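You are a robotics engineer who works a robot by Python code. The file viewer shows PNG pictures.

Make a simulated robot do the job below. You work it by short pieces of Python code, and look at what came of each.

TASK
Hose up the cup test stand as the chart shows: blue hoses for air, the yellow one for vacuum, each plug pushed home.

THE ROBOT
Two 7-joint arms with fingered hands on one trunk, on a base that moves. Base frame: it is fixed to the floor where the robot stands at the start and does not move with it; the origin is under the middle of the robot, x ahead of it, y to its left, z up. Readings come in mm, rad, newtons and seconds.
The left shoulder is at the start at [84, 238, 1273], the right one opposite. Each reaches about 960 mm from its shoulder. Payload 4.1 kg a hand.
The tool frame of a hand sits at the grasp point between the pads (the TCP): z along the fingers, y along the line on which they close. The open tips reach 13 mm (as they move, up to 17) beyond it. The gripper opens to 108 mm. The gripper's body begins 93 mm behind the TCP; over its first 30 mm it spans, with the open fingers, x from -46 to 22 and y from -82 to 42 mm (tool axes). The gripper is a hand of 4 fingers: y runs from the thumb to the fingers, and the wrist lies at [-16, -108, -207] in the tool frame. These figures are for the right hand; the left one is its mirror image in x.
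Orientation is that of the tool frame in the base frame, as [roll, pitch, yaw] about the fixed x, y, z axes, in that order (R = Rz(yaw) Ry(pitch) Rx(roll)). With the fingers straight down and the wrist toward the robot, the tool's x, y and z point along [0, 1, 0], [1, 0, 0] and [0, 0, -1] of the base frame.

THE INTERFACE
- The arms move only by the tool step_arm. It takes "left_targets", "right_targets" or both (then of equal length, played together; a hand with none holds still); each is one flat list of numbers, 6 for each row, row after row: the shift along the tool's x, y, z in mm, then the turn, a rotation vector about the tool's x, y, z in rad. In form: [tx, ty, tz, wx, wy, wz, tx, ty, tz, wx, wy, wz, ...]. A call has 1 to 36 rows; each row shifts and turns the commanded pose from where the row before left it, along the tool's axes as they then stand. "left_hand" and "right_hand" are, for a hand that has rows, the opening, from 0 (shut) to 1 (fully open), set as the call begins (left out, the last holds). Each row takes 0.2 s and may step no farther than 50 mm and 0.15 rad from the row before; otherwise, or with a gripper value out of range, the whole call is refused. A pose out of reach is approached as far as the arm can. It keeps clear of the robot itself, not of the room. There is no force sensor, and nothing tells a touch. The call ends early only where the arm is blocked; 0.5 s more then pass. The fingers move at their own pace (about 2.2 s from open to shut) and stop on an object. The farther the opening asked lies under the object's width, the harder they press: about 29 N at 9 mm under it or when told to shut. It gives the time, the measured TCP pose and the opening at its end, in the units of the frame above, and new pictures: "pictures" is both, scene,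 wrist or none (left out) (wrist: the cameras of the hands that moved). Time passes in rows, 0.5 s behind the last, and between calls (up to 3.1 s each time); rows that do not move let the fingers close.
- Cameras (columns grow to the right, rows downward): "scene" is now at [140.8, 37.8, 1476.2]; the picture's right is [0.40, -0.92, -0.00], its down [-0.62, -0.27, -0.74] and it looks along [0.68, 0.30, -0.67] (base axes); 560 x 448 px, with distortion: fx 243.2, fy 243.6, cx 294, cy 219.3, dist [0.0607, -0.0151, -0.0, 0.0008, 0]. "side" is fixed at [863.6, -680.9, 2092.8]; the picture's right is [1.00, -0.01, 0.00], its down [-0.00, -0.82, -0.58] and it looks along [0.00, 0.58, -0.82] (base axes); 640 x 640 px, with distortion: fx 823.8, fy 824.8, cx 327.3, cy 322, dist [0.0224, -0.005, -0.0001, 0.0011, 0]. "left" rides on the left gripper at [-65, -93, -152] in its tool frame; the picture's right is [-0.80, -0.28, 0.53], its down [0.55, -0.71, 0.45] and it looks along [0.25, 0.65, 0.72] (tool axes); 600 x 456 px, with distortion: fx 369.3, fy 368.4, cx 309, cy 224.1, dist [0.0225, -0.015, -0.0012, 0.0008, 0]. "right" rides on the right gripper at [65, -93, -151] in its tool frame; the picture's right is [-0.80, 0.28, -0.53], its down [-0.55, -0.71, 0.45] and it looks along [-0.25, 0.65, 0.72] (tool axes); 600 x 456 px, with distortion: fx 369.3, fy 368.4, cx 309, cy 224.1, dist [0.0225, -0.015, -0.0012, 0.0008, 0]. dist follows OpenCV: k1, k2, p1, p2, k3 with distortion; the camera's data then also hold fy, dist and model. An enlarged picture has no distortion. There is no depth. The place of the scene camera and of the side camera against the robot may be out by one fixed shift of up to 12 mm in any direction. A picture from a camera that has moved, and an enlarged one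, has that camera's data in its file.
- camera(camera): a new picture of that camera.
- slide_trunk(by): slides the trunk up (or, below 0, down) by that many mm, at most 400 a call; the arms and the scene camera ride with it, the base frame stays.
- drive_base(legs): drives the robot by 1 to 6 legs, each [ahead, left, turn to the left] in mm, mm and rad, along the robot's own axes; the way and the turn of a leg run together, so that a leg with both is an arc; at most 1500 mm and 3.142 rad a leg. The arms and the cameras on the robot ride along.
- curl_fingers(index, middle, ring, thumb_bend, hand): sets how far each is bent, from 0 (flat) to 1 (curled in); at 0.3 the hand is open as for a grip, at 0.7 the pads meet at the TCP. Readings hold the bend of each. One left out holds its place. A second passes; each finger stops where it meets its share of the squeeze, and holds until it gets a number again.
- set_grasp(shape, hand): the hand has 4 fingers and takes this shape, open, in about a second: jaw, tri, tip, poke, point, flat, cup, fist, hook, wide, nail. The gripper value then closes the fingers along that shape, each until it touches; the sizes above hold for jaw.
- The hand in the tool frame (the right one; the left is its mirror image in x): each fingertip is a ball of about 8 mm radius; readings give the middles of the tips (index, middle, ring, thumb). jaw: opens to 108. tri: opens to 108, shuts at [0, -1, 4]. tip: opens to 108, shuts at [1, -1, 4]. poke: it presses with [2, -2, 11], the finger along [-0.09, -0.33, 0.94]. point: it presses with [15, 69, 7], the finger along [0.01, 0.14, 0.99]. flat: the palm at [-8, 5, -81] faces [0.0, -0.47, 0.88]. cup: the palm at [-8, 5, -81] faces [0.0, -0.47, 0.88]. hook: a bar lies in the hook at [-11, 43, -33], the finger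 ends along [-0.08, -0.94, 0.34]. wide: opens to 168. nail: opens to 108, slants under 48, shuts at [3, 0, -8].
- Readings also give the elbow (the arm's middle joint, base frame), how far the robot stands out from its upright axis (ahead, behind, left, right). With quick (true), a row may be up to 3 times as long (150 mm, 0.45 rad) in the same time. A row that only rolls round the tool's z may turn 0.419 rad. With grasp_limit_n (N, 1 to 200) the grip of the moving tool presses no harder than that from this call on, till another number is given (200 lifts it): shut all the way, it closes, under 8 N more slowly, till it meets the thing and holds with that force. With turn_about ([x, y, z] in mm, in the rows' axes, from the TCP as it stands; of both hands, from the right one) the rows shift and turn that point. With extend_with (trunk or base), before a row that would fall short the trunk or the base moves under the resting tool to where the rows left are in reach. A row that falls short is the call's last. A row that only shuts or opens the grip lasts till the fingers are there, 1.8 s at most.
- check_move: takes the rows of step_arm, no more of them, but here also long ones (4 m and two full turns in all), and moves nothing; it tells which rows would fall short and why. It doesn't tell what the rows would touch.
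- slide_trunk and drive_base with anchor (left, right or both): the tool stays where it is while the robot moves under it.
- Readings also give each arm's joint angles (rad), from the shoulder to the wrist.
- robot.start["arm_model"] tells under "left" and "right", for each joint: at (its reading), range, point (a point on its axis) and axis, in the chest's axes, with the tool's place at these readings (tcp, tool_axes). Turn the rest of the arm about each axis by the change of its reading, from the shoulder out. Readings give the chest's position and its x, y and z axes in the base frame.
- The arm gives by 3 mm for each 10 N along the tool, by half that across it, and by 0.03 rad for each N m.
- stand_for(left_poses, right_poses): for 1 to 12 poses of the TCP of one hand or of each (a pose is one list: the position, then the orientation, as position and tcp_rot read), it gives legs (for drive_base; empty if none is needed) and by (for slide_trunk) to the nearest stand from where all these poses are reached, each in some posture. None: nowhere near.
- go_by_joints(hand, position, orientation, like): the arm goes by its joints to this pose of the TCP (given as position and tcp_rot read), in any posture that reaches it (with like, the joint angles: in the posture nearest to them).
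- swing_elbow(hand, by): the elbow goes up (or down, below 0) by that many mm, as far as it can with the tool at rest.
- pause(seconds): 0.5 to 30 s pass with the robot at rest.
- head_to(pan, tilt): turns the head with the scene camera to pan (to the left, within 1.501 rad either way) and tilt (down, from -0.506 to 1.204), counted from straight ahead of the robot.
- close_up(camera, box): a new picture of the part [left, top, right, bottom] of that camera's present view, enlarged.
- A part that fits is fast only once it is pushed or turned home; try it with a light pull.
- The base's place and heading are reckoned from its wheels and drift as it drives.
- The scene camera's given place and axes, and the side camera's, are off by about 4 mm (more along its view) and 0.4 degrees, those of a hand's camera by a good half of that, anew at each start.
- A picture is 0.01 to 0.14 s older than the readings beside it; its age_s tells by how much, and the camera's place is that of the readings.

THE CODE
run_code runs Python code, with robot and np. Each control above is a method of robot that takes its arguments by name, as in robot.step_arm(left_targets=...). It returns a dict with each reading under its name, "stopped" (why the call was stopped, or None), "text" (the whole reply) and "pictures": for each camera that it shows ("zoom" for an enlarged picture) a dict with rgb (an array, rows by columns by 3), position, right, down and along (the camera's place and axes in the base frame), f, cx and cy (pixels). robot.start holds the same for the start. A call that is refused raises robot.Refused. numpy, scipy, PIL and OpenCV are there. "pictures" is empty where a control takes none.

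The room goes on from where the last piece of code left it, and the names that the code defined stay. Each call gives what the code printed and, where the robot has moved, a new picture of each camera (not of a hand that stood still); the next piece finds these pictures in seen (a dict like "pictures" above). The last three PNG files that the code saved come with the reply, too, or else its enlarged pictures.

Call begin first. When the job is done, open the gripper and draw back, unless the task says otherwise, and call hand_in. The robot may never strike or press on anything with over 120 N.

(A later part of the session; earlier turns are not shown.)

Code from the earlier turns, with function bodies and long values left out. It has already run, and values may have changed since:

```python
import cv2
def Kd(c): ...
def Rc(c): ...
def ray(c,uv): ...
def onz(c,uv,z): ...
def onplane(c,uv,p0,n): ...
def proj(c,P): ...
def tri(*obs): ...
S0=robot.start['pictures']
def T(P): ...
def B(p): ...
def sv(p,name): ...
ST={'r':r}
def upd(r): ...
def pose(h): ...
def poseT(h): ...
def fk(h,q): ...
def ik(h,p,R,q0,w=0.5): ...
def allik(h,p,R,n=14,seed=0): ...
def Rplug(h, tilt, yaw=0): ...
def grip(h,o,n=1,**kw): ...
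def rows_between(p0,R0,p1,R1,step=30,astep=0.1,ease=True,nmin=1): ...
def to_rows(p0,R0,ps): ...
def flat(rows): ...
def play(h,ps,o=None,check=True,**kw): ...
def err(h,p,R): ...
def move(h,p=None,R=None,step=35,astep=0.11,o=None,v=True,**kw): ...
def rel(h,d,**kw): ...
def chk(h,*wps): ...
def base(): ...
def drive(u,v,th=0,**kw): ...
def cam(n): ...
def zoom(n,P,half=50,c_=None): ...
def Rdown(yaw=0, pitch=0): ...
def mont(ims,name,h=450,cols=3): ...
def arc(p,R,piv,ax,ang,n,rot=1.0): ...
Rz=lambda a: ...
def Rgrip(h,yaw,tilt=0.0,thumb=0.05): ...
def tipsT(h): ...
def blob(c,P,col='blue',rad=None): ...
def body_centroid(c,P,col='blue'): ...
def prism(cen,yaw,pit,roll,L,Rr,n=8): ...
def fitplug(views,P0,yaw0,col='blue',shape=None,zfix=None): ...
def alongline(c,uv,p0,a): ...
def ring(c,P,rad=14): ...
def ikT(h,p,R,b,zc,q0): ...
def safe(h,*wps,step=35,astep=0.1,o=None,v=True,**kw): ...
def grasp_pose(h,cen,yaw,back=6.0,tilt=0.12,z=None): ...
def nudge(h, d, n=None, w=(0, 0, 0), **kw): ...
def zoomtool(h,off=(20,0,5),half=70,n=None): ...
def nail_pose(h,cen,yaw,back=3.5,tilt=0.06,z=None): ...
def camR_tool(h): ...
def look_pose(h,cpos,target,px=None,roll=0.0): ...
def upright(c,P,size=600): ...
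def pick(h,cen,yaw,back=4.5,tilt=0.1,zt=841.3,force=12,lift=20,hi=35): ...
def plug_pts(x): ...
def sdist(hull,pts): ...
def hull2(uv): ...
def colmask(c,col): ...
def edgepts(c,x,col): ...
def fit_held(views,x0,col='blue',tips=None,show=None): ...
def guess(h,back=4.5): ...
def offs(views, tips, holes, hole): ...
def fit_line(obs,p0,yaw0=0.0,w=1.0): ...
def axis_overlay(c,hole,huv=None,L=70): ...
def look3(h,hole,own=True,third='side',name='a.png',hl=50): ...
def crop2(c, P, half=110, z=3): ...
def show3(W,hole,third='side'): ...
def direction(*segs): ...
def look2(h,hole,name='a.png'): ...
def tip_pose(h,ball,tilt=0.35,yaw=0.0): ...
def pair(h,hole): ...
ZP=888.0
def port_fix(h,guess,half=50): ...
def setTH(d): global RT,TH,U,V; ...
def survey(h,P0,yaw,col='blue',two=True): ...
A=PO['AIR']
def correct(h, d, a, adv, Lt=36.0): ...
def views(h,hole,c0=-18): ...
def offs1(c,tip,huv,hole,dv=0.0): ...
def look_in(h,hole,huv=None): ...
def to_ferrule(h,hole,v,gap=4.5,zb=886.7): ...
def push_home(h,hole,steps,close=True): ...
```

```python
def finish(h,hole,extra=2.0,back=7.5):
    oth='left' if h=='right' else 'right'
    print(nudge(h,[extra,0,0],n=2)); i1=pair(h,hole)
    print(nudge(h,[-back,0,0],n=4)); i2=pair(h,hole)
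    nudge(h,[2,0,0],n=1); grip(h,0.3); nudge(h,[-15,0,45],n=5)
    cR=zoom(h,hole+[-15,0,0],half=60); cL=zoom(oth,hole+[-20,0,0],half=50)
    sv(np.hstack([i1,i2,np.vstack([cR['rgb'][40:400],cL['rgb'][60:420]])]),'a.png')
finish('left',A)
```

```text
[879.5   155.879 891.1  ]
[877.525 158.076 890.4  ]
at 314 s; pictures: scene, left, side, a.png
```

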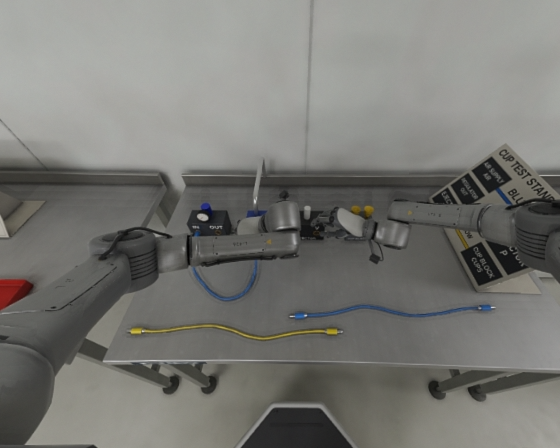

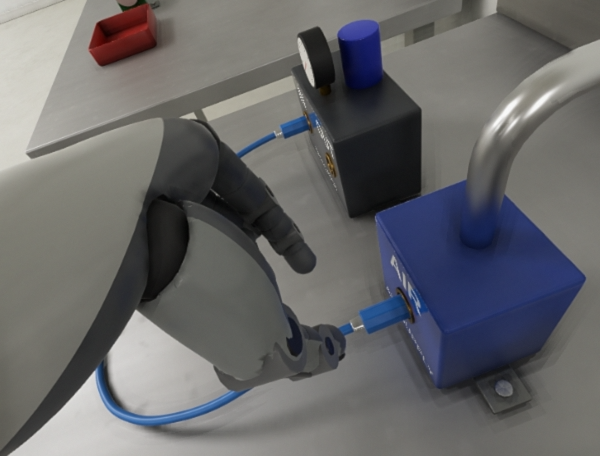

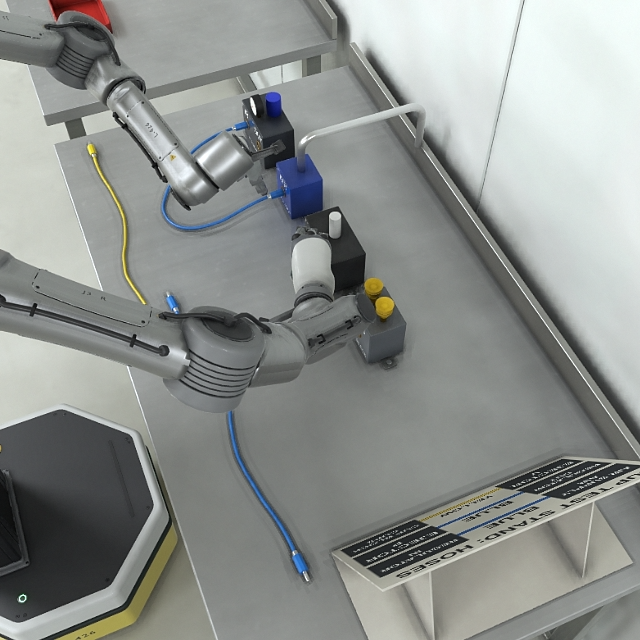

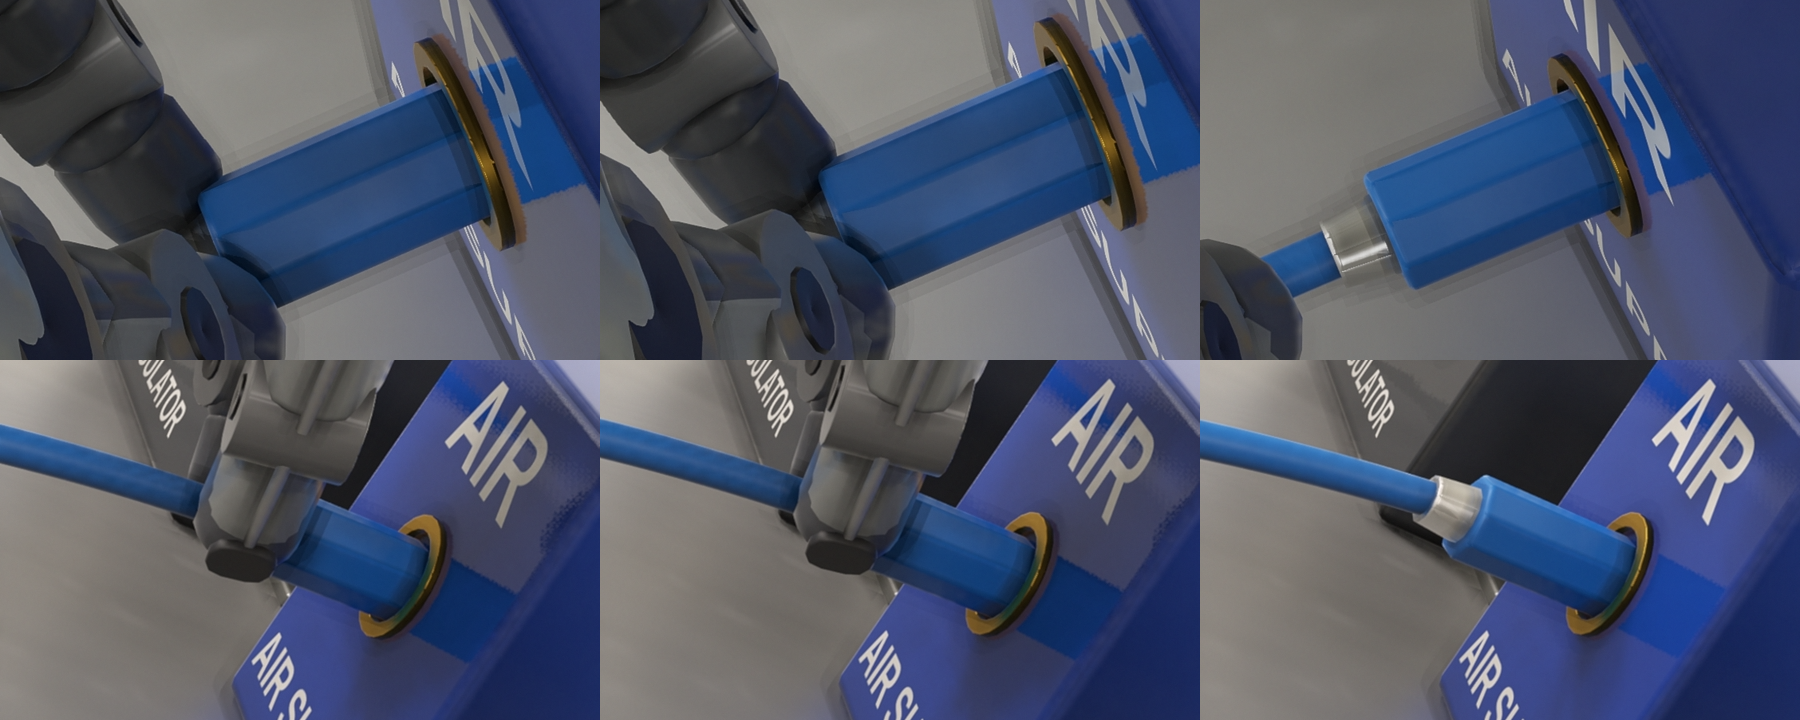

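```python
r=safe('right',([820,-110,1060],Rdown(0.8,0.5)),([720,-250,1130],Rdown(0,0.1)))
r=safe('left',([810,170,1040],Rgrip('left',-0.4,0.2,0)),([740,300,1130],Rdown(-0.3,0.1)))
r=upd(robot.set_grasp(shape='nail',hand='right')); r=grip('right',0.3)
r=drive(190,480,0)
r=upd(robot.head_to(pan=-0.4,tilt=0.85))
print(poseT('left')[0],poseT('right')[0],r['left_joint angles'],r['right_joint angles'])
```

```text
right at [ 720.2 -251.9 1132.1] err [-0.2  1.9 -2.1] [ 0.002  0.005 -0.001] q [ 0.61  1.28 -0.58  2.36 -2.38  1.38 -2.01] elb [ 458. -577. 1323.] gap 32.6
left at [ 739.   298.5 1129.7] err [1.  1.5 0.3] [ 0.002 -0.003 -0.006] q [ 1.01  1.58 -1.5   2.44  0.39 -0.76  1.37] elb [ 424.  608. 1434.] gap 34.3
base [184.52  478.898   0.015] out [569.0, 289.0, 680.0, 657.0]
[ 699.165  775.954 1131.1  ] [ 682.913  226.283 1131.9  ] [1.005, 1.578, -1.499, 2.438, 0.391, -0.764, 1.372] [0.611, 1.279, -0.574, 2.36, -2.37, 1.382, -2.012]
at 332 s; pictures: scene, right, left, side
```

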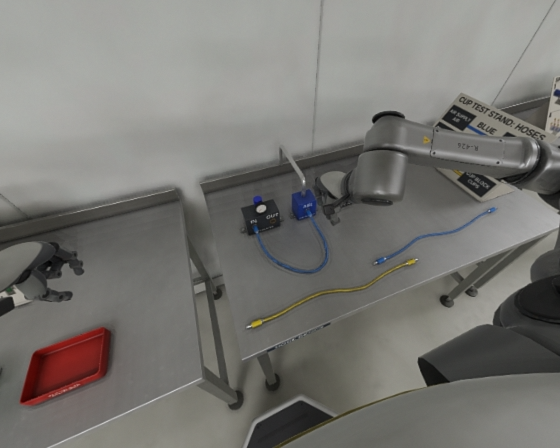

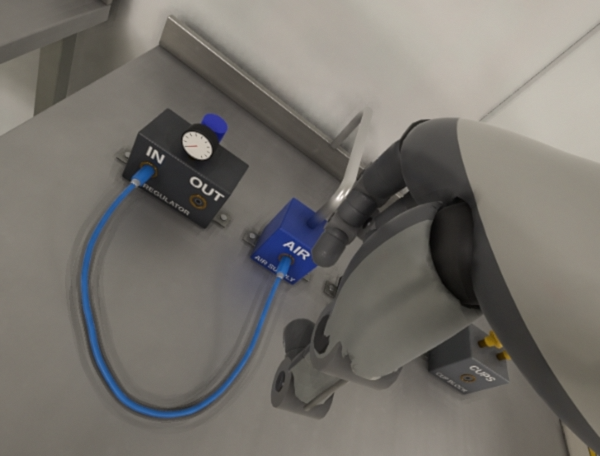

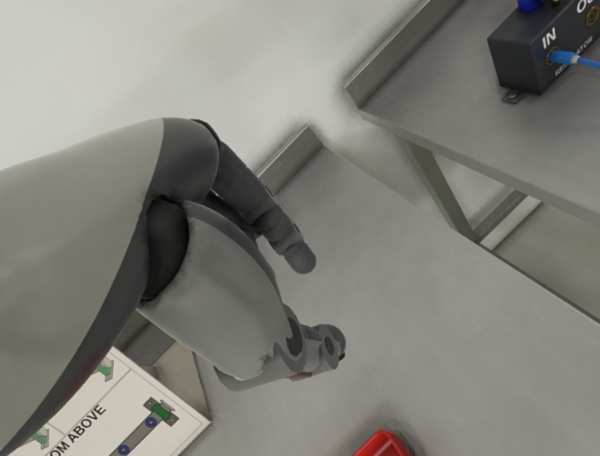

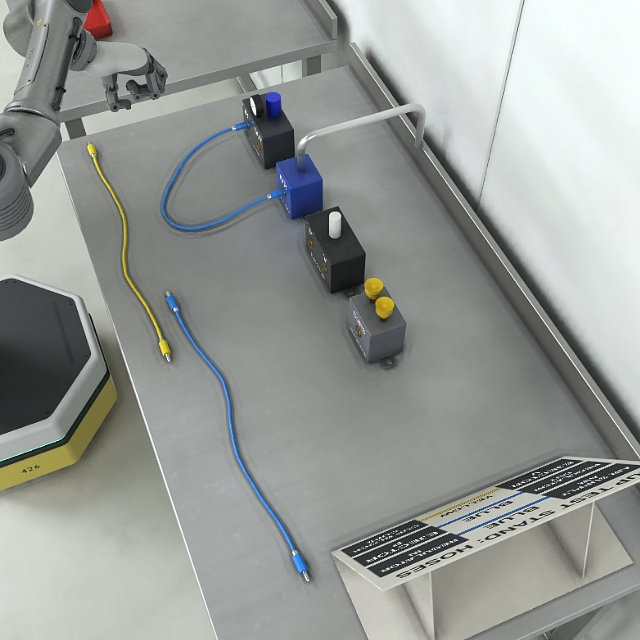

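```python
PO={'OUT':port_fix('right',T(onz(seen['right'],(198,202),ZP)))[0],'CUPS':port_fix('right',T(onz(seen['right'],(468,379),ZP)))[0]}
print(PO); dd=PO['OUT']-PO['CUPS']; dth=np.arctan2(-dd[0],dd[1]); print(dth)
cv_=setTH(dth); PO={k:cv_(v) for k,v in PO.items()}; print(PO,base())
P0=T(onz(seen['scene'],(381,261),848)); print(P0)
P0=P0+[-2,10,0]
r=safe('right',([650,100,1030],Rgrip('right',1.57,0.1,0)),o=0.3)
x=survey('right',P0,1.6)
print(ST['r']['right_joint angles'],T(ST['r']['right_elbow']))
```

```text
{'OUT': array([914.528, 304.66 , 888.   ]), 'CUPS': array([ 916.643, -213.631,  888.   ])}
0.004080874066635342
{'OUT': array([915.764, 300.926, 888.   ]), 'CUPS': array([ 915.764, -217.37 ,  888.   ])} [186.431 478.05    0.011]
[625.356  -6.423 848.   ]
right at [ 651.2   97.5 1028.9] err [-1.2  2.5  1.1] [0.    0.    0.004] q [ 0.23  1.57 -0.62  2.11 -2.28  0.7  -2.15] elb [ 323. -139. 1384.] gap 33.4
plug [632.364   5.98  850.355   1.631  -0.014  -0.484] 0.2
[0.581, 1.564, -1.408, 1.627, -2.042, 0.072, -2.468] [ 358.658 -130.577 1388.9  ]
at 337 s; pictures: scene, right, side, a.png
```

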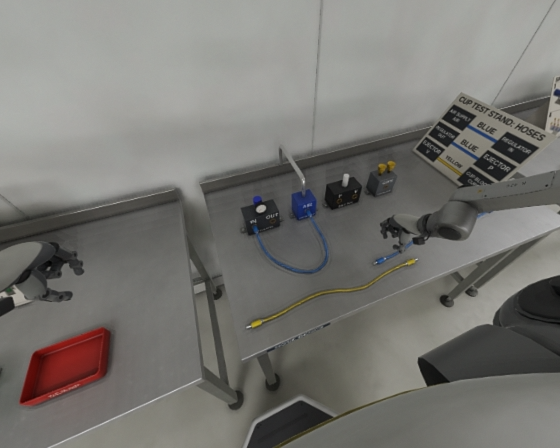

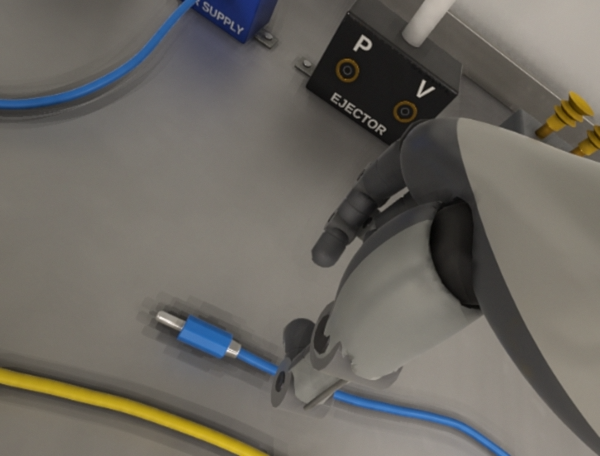

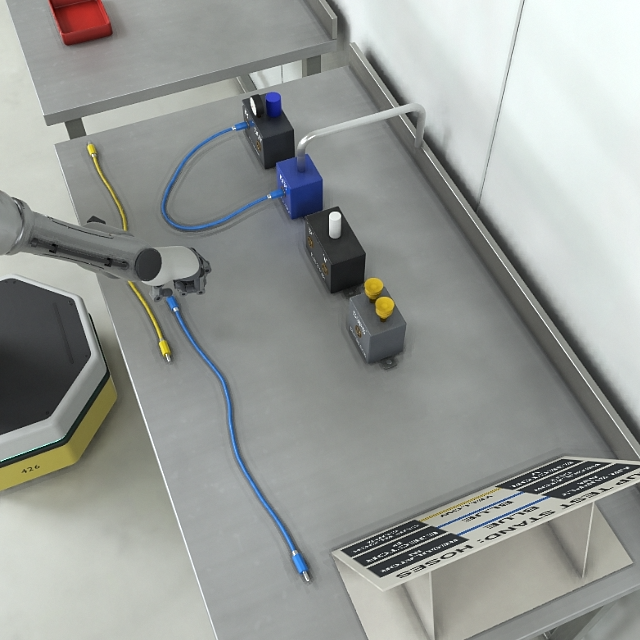

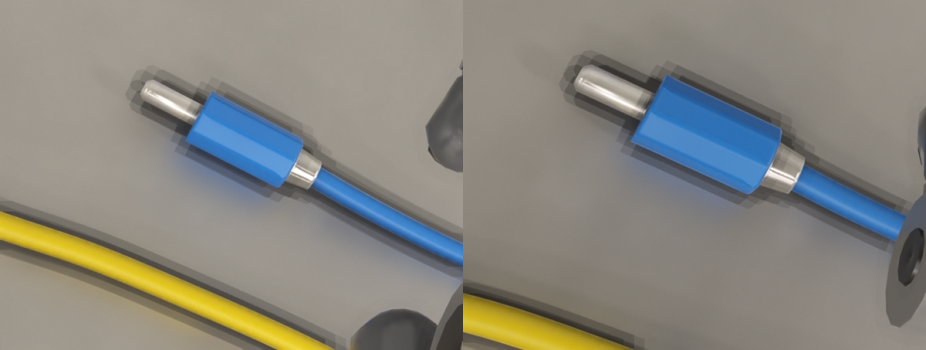

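```python
PL=x.copy()
for uv in [(5,377),(100,400),(180,424),(255,452)]: print(T(onz(seen['right'],uv,844.5)))
for uv in [(160,317),(238,352),(270,367),(430,415),(495,450)]: print('blue',T(onz(seen['right'],uv,846)))
```

```text
[574.198  76.77  844.5  ]
[582.425  35.259 844.5  ]
[588.33   -5.501 844.5  ]
[592.224 -49.179 844.5  ]
blue [630.789  33.776 846.   ]
blue [634.507 -16.364 846.   ]
blue [635.83  -38.509 846.   ]
blue [ 660.439 -160.499  846.   ]
blue [ 661.785 -220.727  846.   ]
at 337 s; pictures: none, as the robot has not moved
```

```python
r=safe('right',([640,0,935],Rgrip('right',PL[3],0.05,0.03)),v=False)
r=upd(robot.set_grasp(shape='tip',hand='right')); r=grip('right',0.27)
tR=Rgrip('right',PL[3],0.05,0.03); tp_=PL[:3]-tR@[0.5,-0.5,3.7]; tp_[2]=853.5
r=safe('right',(tp_+[0,0,25],tR),v=False); r=safe('right',(tp_+[0,0,8],tR),step=8,v=False)
e,_=err('right',tp_+[0,0,8],tR); print(nudge('right',np.array([0,0,-8])+0.5*e,n=3))
r=grip('right',0.0,grasp_limit_n=6); r=upd(robot.pause(seconds=0.8)); print(r['right_finger_gap'],tipsT('right')[[0,3]])
z0=zoomtool('right',off=(10,0,4))
nudge('right',[0,0,2.5],n=1)
p,R=poseT('right')
r=safe('right',(p+[60,75,0],Rz(-0.25)@R),step=12)
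z1=zoomtool('right',off=(10,0,4)); mont([z0,z1],'a.png'); print(r['right_finger_gap'])
```

```text
[633.02    4.584 855.3  ]
10.9 [[644.914   6.476 852.238]
 [619.18    4.197 852.587]]
right at [694.9  78.5 856.7] err [-2.6  0.5  0.6] [0.005 0.005 0.   ] q [ 0.16  1.14 -0.65  1.77 -2.72  0.75 -2.06] elb [ 333.  -97. 1221.] gap 10.2
10.2
at 350 s; pictures: scene, right, side, a.png
```

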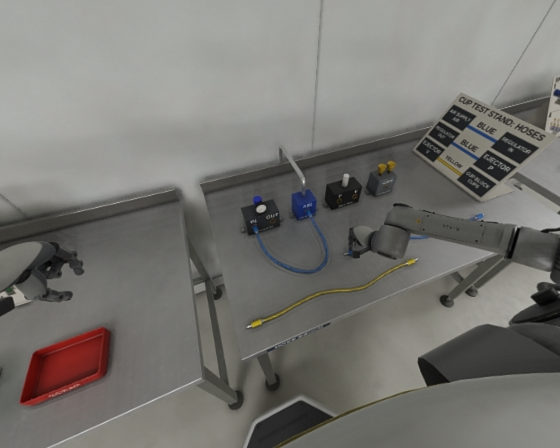

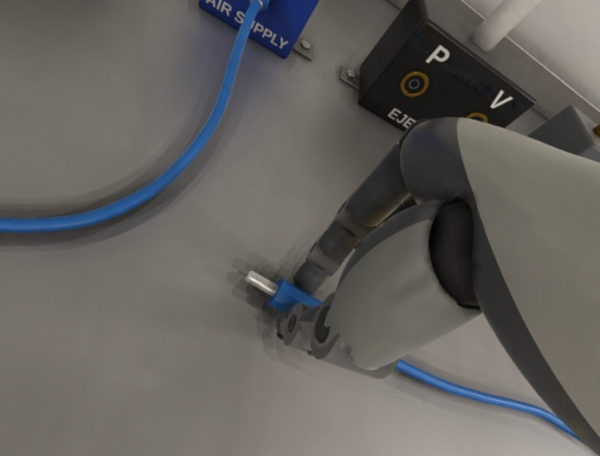

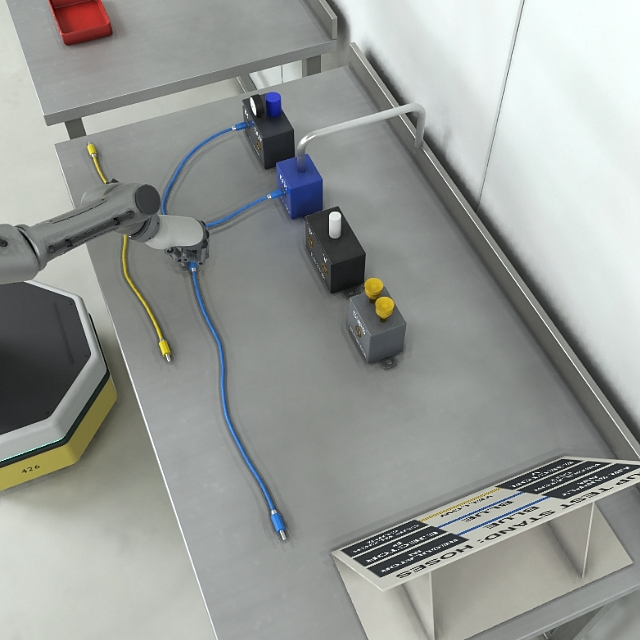

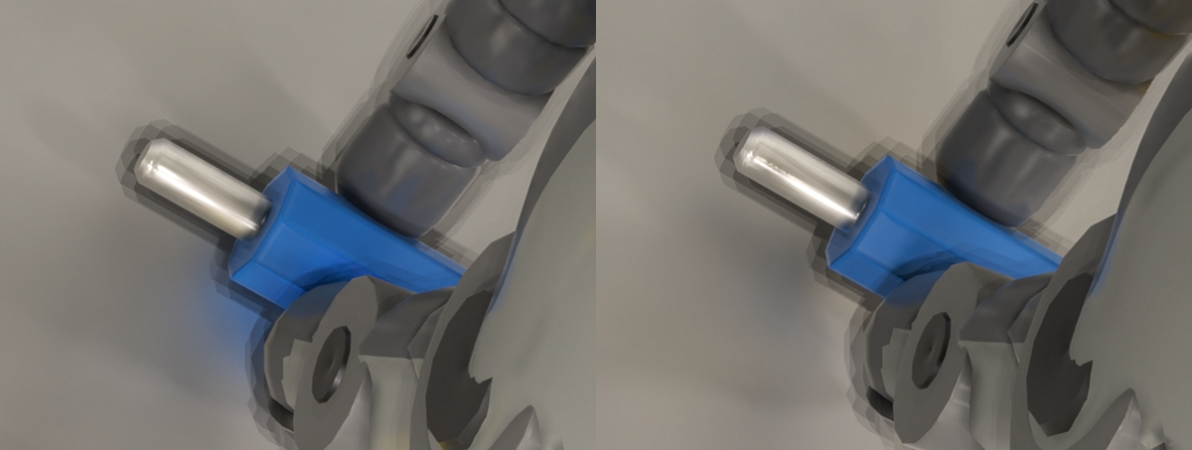

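```python
nudge('right',[0,0,-2],n=1); r=grip('right',0.3); nudge('right',[0,0,70],n=6)
r=upd(robot.set_grasp(shape='nail',hand='right')); r=grip('right',0.3)
O=PO['OUT']
lp,lR,a_=look_pose('left',[775,O[1]+345,1000],O+[-28,0,-2]); print(lp,a_)
r=safe('left',([790,640,1090],Rdown(-0.6,0.4)),(lp,lR),o=0.3)
x=survey('right',[695,80,849],1.4)
print(ST['r']['right_joint angles'],T(ST['r']['right_elbow']))
PL=x.copy()
gp,gR=nail_pose('right',PL[:3],PL[3],back=4.5,tilt=0.1,z=841)
c_=chk('right',(gp,gR),([730,110,900],Rgrip('right',1.2,0.1,0)),([790,280,900],Rgrip('right',0.6,0.1,0)),(O+[-55,0,-8],Rgrip('right',0,0.1,0)),(O+[-20,0,-8],Rgrip('right',0,0.1,0)),(O+[-35,0,3],Rgrip('right',0,0.35,0)))
```

```text
[889.724 501.116 957.029] [-1.26   0.778]
left at [890.4 499.1 955.8] err [-0.7  2.1  1.2] [ 0.    -0.003  0.001] q [ 0.78  0.47 -1.21  0.85 -0.08  0.78  0.94] elb [ 543.  829. 1156.] gap 34.1
plug [694.597  79.617 847.529   1.418   0.028   0.083] 0.15
[0.253, 1.306, -0.695, 1.74, -2.398, 0.656, -2.187] [ 343.979 -119.11  1280.9  ]
every row is in reach
right fingertips at the last pose, as now bent (base frame): [[687.0, 617.0, 900.0], [653.0, 631.0, 937.0], [633.0, 626.0, 939.0], [666.0, 660.0, 901.0]]
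at 365 s; pictures: scene, right, left, side, a.png
```

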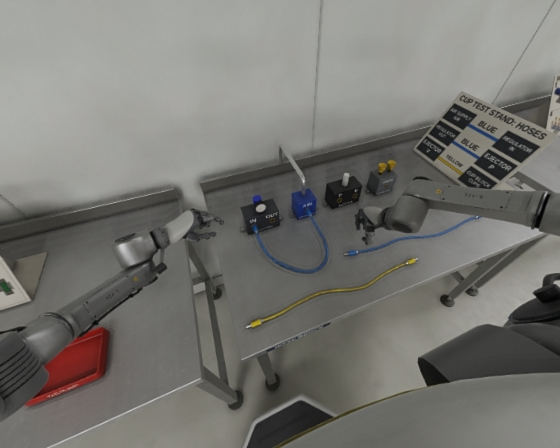

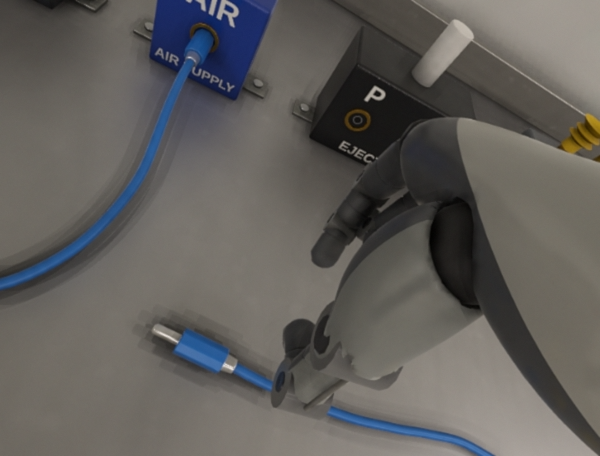

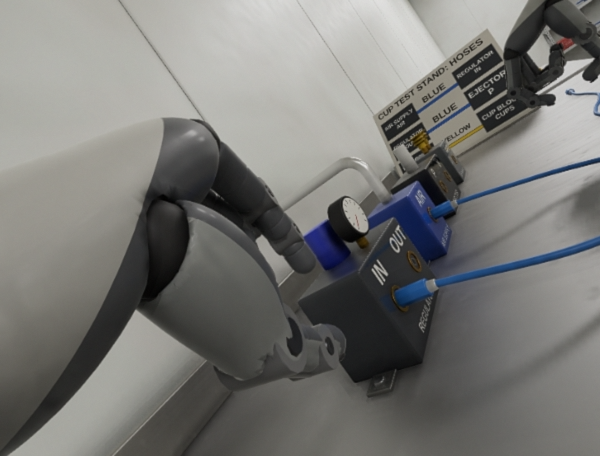

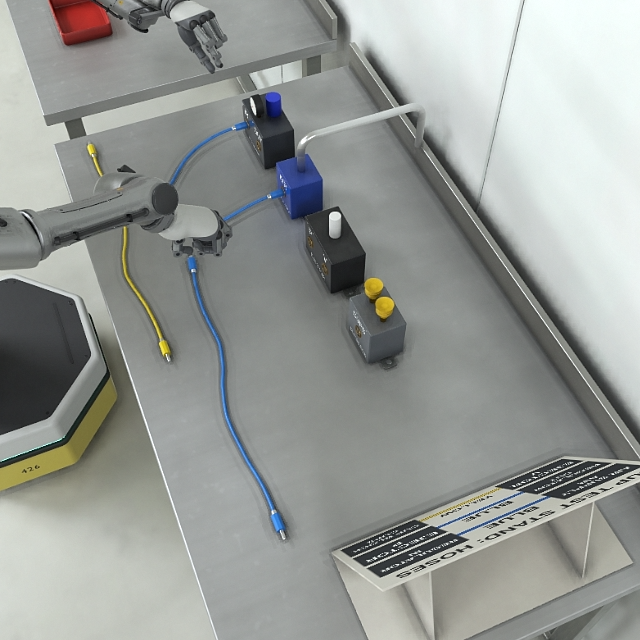

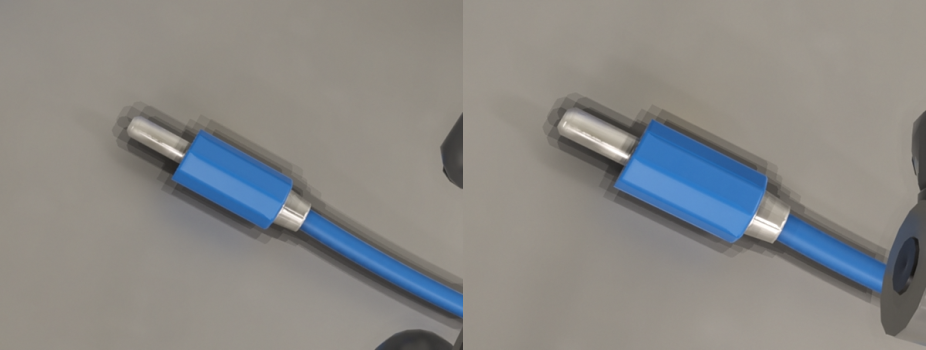

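```python
r=pick('right',PL[:3],PL[3],force=15,zt=841.0,lift=25)
z0=zoomtool('right',off=(10,0,-8))
r=safe('right',([715,100,898],Rgrip('right',1.35,0.1,0)),([765,255,898],Rgrip('right',0.9,0.1,0)),([800,305,888],Rgrip('right',0.3,0.1,0)),(O+[-60,0,-9.5],Rgrip('right',0,0.1,0)),step=22,astep=0.08)
def views0(h,hole):
    oth='left' if h=='right' else 'right'
    own=zoom(h,hole+[-22,0,0],half=66); ob=zoom(oth,hole+[-36,0,0],half=50)
    ob=crop2(ob,hole+[-36,0,0],half=225,z=2)
    im=np.zeros((900,1500,3),np.uint8); im[:own['rgb'].shape[0],:600]=own['rgb']; im[:,600:]=ob['rgb']
    sv(im,'a.png'); return own,ob
own,ob=views0('right',O)
```

```text
down [696.494  74.326 838.7  ] target [694.763  74.135 841.   ]
gap 11.7 [  3.3  13.3  -8.3   1.9 -11.7  -9.9] [695.789  75.194 838.   ]
lifted gap 11.4 [  2.8  12.4  -9.2   1.9 -11.7  -9.9] [696.355  73.291 864.1  ]
right at [853.1 306.3 878. ] err [ 2.7 -5.4  0.5] [ 0.005 -0.001 -0.005] q [ 1.06  0.41 -1.27  0.97 -2.42  1.66 -0.7 ] elb [ 618.  183. 1232.] gap 11.4
at 380 s; pictures: scene, right, side, a.png
```

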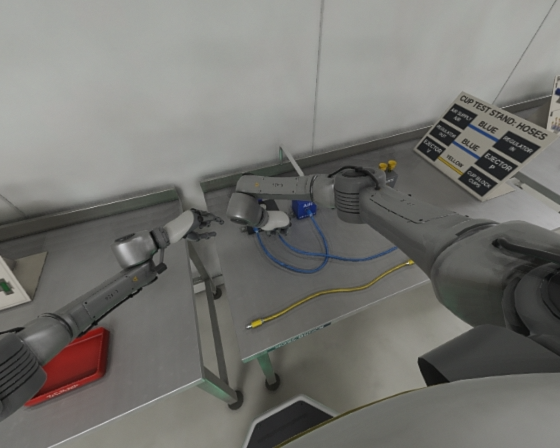

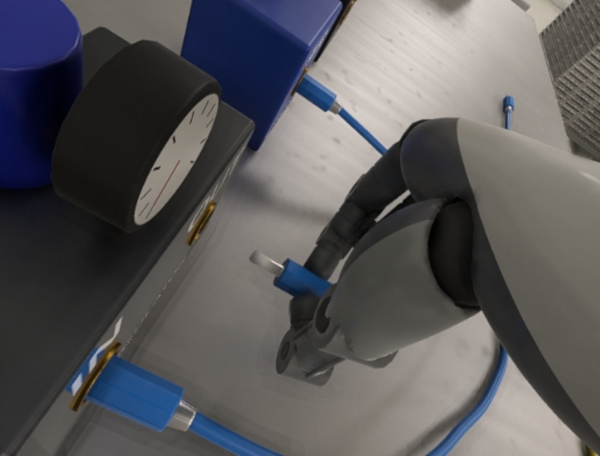

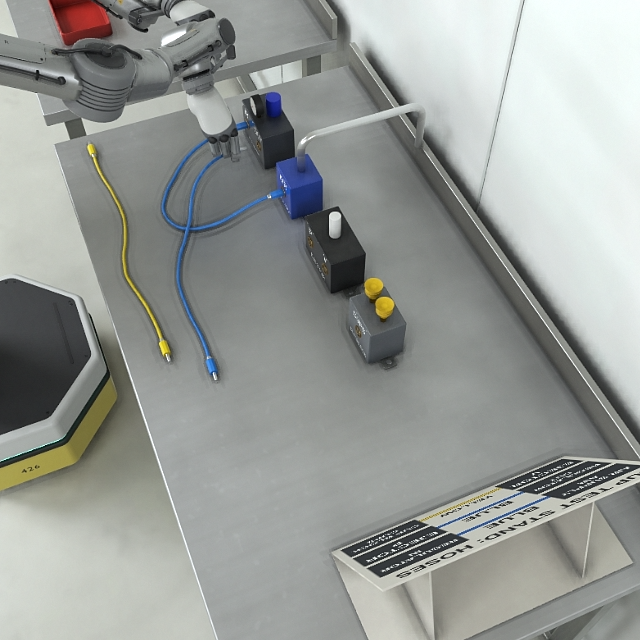

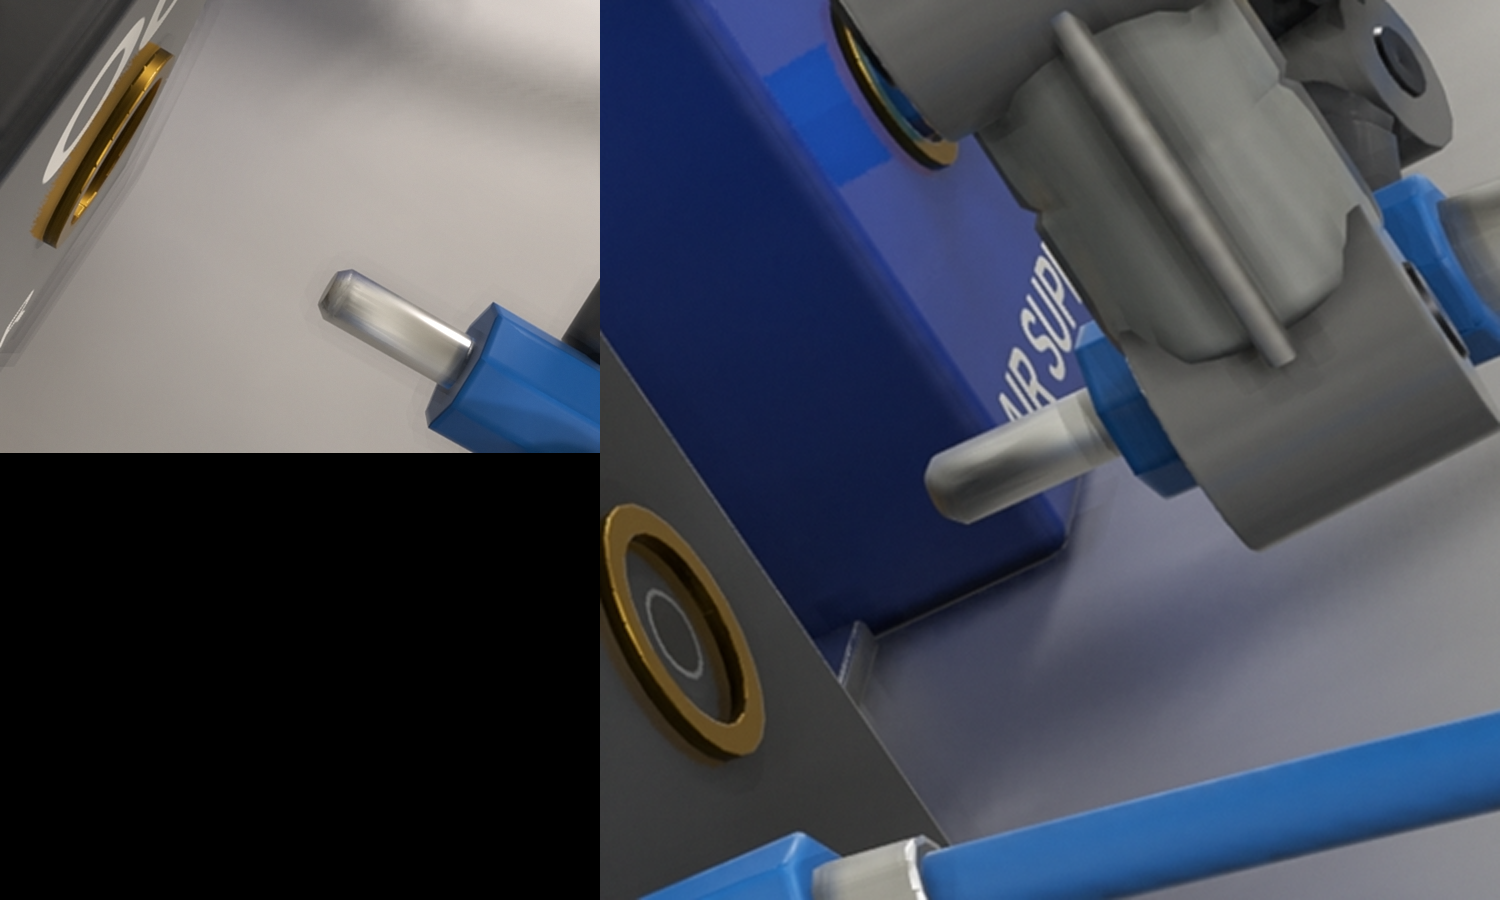

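```python
d=offs([own,ob],[(331,291),(341,492)],[(102,144),(75,634)],O)
a=direction((ob,(488,390),(335,458)),(ob,(520,455),(368,524)),(own,(600,361),(495,303)),(own,(456,364),(331,291)))
a=direction((ob,(868,266),(341,492)),(own,(600,361),(495,303)),(own,(456,364),(331,291)))
HUV=(np.array((75,634))-proj(ob,B(O))[0])/ob['f']
print(correct('right',d,a,-d[0]-9))
def views(h,hole,c0=-18):
    oth='left' if h=='right' else 'right'
    own=zoom(h,hole+[c0,0,0],half=56); ob0=zoom(oth,hole+[-28,0,0],half=50)
    ob=dict(ob0); z=2; ob['rgb']=cv2.resize(ob0['rgb'],None,fx=z,fy=z,interpolation=cv2.INTER_CUBIC); ob['f']=ob0['f']*z; ob['cx']=(ob0['cx']+.5)*z-.5; ob['cy']=(ob0['cy']+.5)*z-.5
    vs=zoom('side',SP,half=54); sd_=crop2(vs,SP,half=75,z=3)
    im=np.zeros((906,1800,3),np.uint8); im[:453,1200:]=own['rgb'][:453]; im[:,:1200]=ob['rgb'][:906]; im[453:903,1200:1650]=sd_['rgb']
    sv(im,'a.png'); return own,ob,sd_
SP=T(onz(S0['side'],(256,146),890))
own,ob,sd_=views('right',O)
```

```text
tip-hole [-27.28   3.62   2.43] res [-0.19  0.    0.1  -0.15]
dir yaw 0.016 pitch 0.028
dir yaw 0.031 pitch 0.050
corr [18.28 -2.55 -0.67] [ 0.     0.05  -0.031]
[872.171 298.999 879.4  ]
at 383 s; pictures: scene, right, side, a.png
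```

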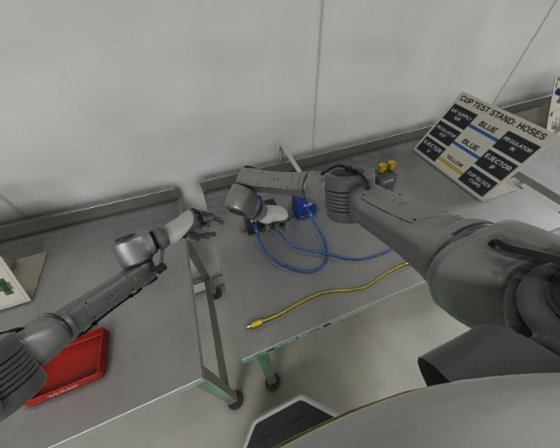

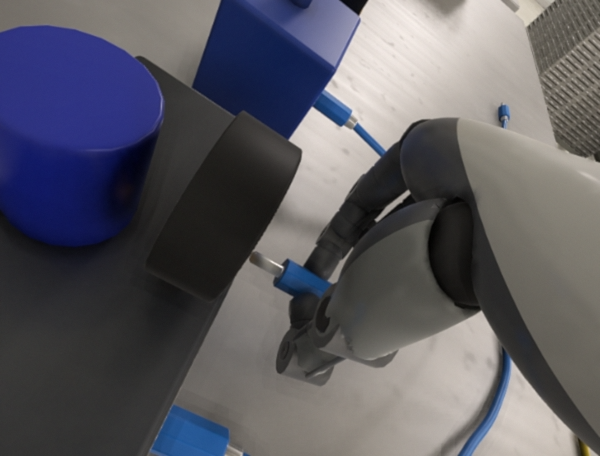

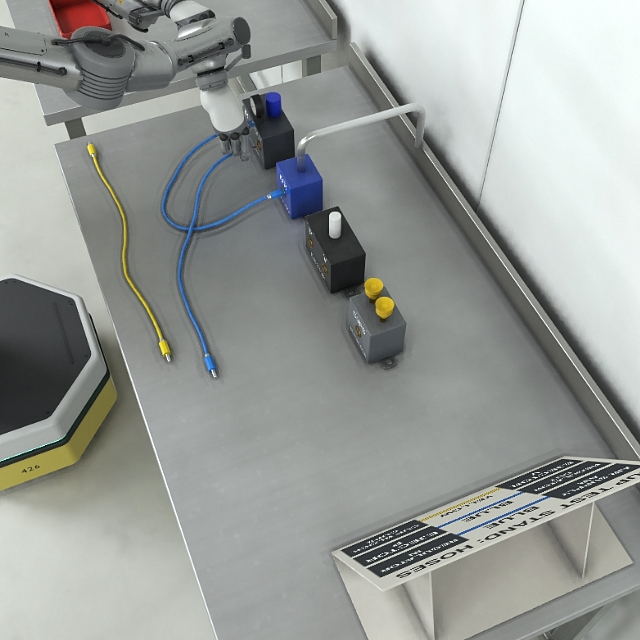

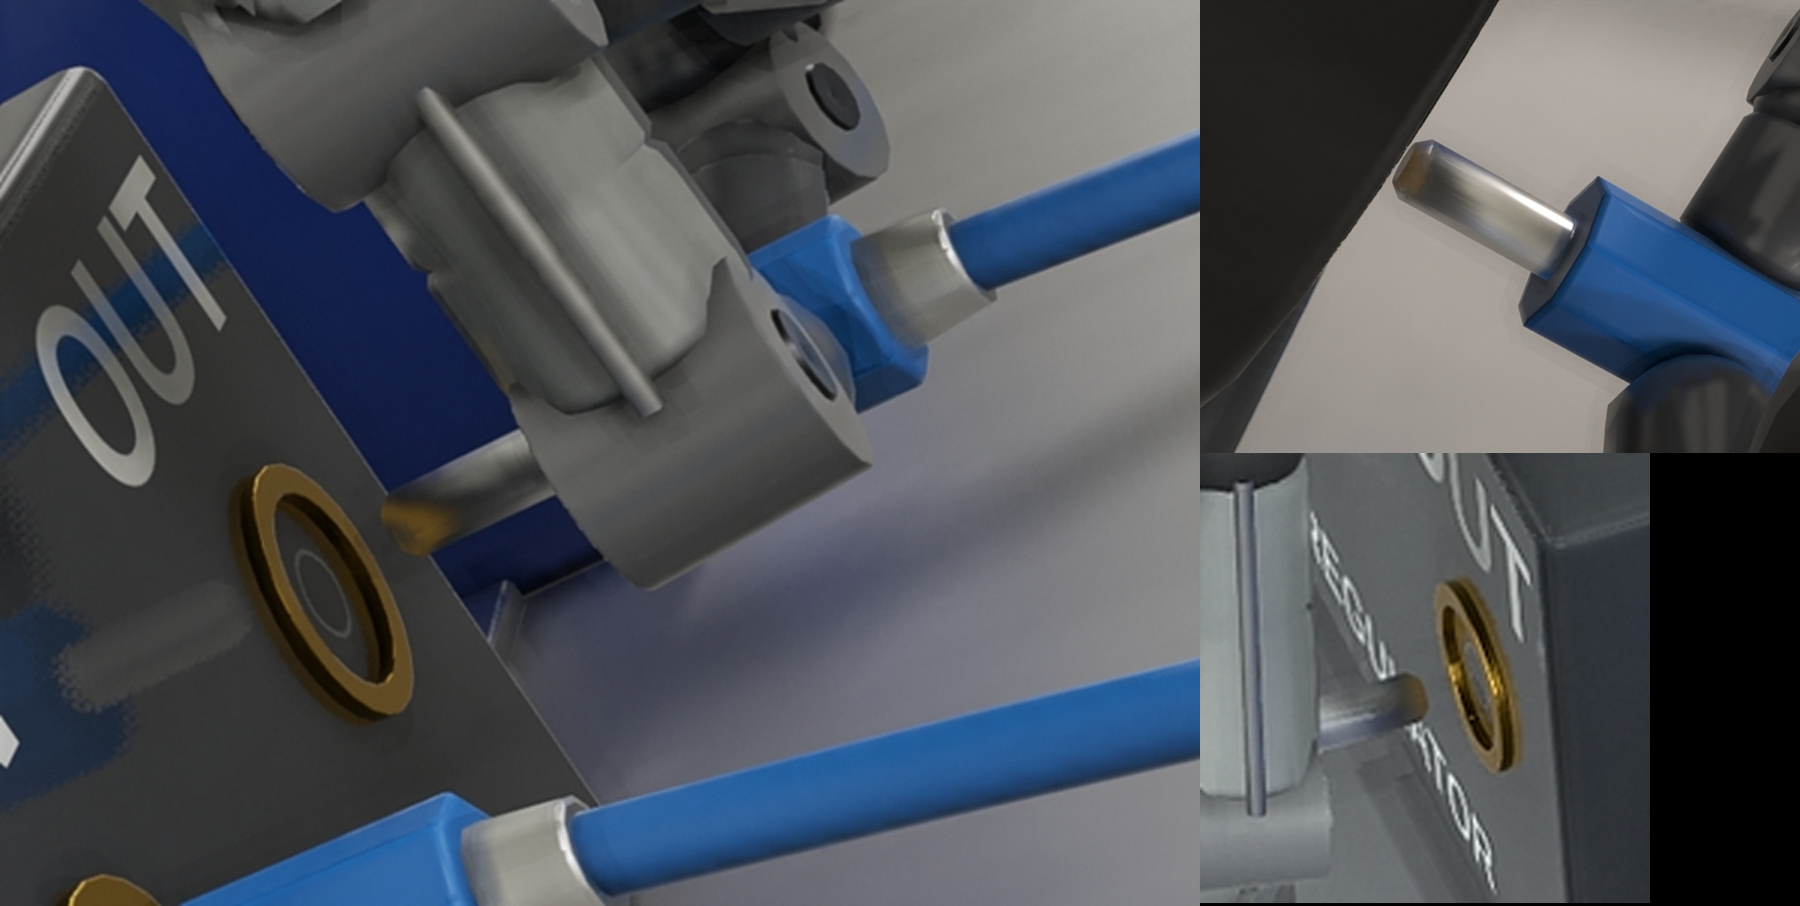

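```python
d=offs([ob,sd_],[(399,527),(222,242)],[(323,594),(277,224)],O)
a=direction((ob,(968,252),(399,527)),(own,(483,222),(399,177)),(own,(429,381),(323,322)))
HUV=(np.array((323,594))-proj(ob,B(O))[0])/ob['f']
print(nudge('right',[-d[0]-3.5,-d[1],-d[2]],n=3))
print(nudge('right',[8.5,0,0],n=5))
own,ob=look_in('right',O,HUV); print(ST['r']['right_finger_gap'])
```

```text
tip-hole [-7.91 -2.17  1.76] res [-0.19  0.01 -0.14  0.14]
dir yaw 0.017 pitch 0.000
[876.527 302.078 876.1  ]
[884.382 301.489 875.7  ]
11.1
at 386 s; pictures: scene, right, side, a.png
```

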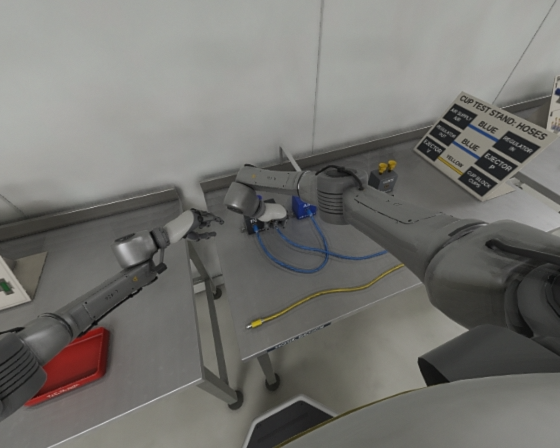

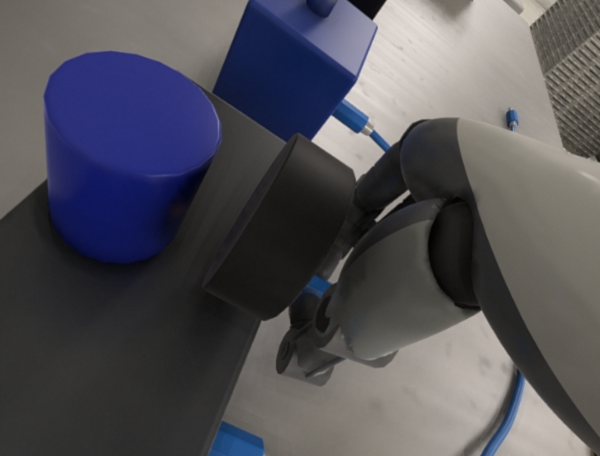

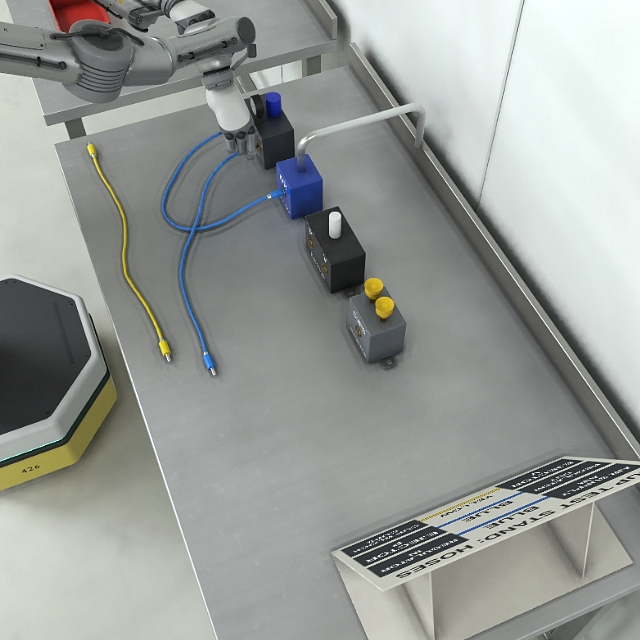

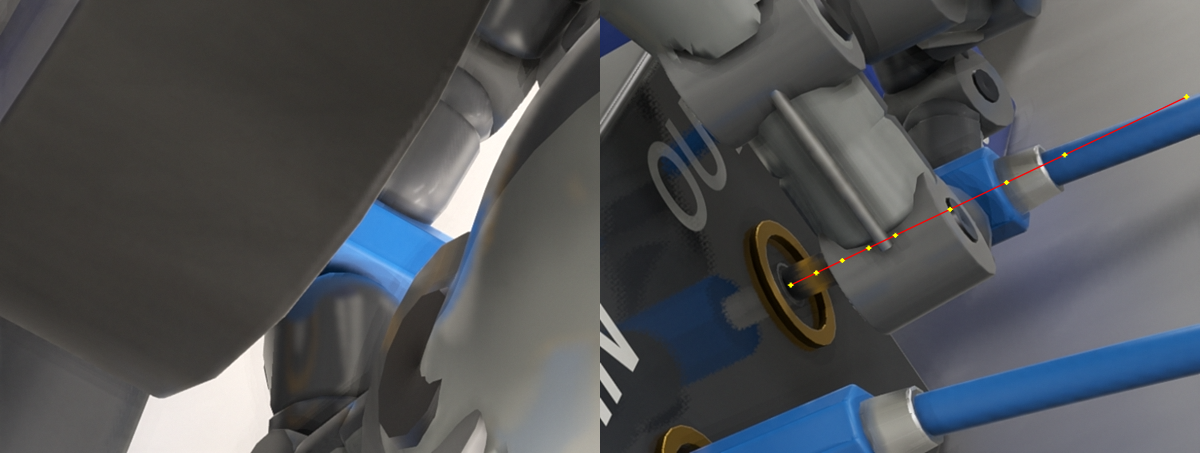

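```python
print(nudge('right',[6,0,0.8],n=4))
own,ob=look_in('right',O,HUV); print(ST['r']['right_finger_gap'])
```

```text
[889.942 302.377 877.1  ]
11.1
at 387 s; pictures: scene, right, side, a.png
```

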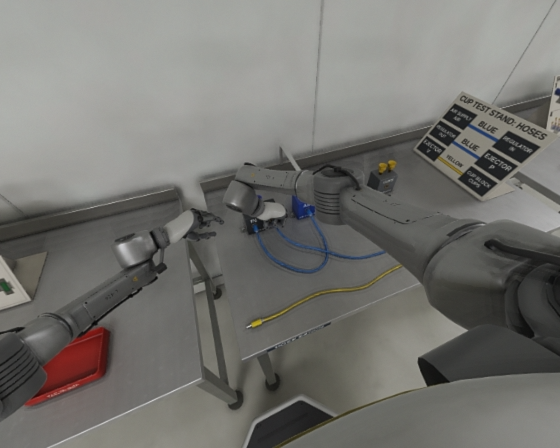

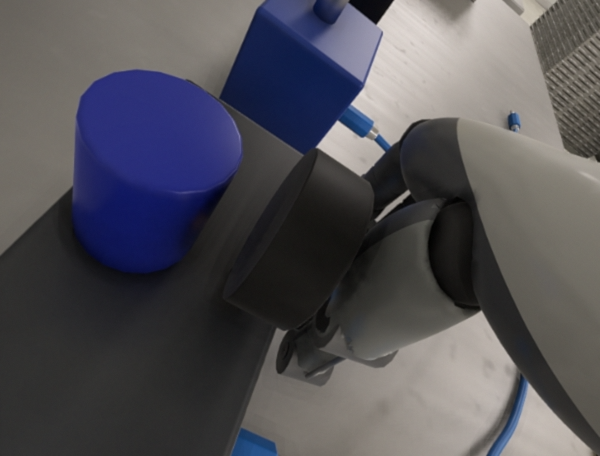

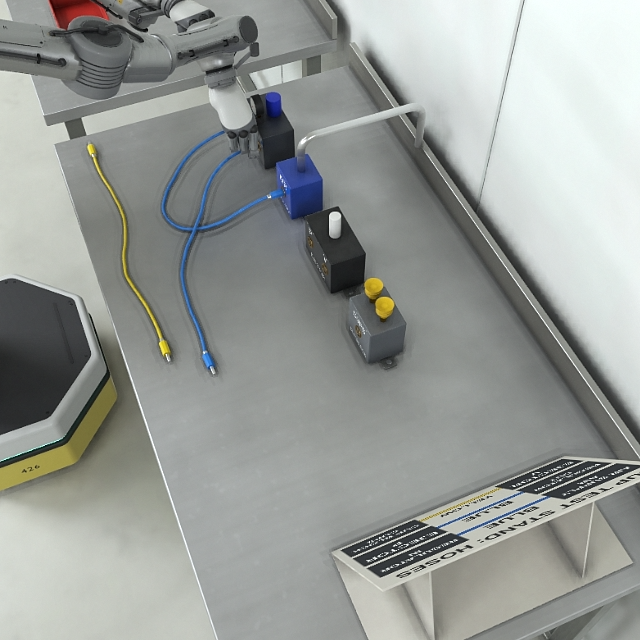

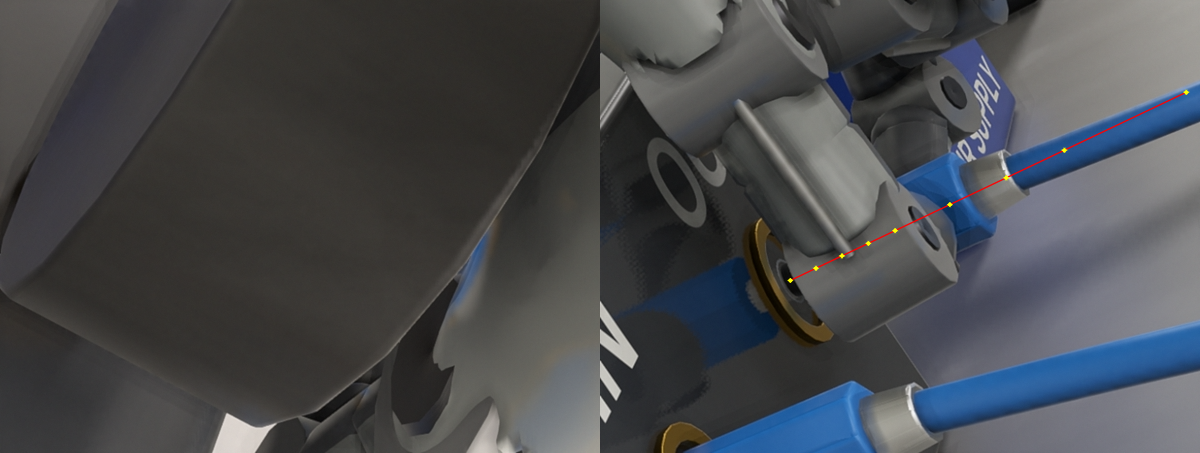

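```python
def to_ferrule(h,hole,v,gap=4.5,zb=886.7,o=0.25):
    r=grip(h,o)
    nudge(h,[-14,0,32],n=5); nudge(h,[-22,0,25],n=4)
    r=upd(robot.set_grasp(shape='tip',hand=h)); r=grip(h,0.27)
    tp_,tR=tip_pose(h,[hole[0]-gap-34.5,v,zb])
    r=safe(h,(tp_+[-8,0,32],tR),step=15,astep=0.06,v=False)
    if r is None: return
    r=safe(h,(tp_+[0,0,6],tR),step=8,v=False)
    e,_=err(h,tp_+[0,0,6],tR); nudge(h,np.array([0,0,-6])+0.6*e,n=2)
    print(tipsT(h)[[0,3]],ST['r'][h+'_joint angles'])
    oth='left' if h=='right' else 'right'
    cR=zoomtool(h,off=(12,0,4)); cL=zoom(oth,hole+[-25,0,0],half=50)
    sv(np.hstack([cR['rgb'],cL['rgb']]),'a.png')
to_ferrule('right',O,301.8,gap=5.5)
```

```text
[[876.109 279.356 886.317]
 [874.236 324.781 886.413]] [1.091, 0.445, -1.395, 1.089, -2.489, 1.595, -0.431]
at 398 s; pictures: scene, right, side, a.png
```

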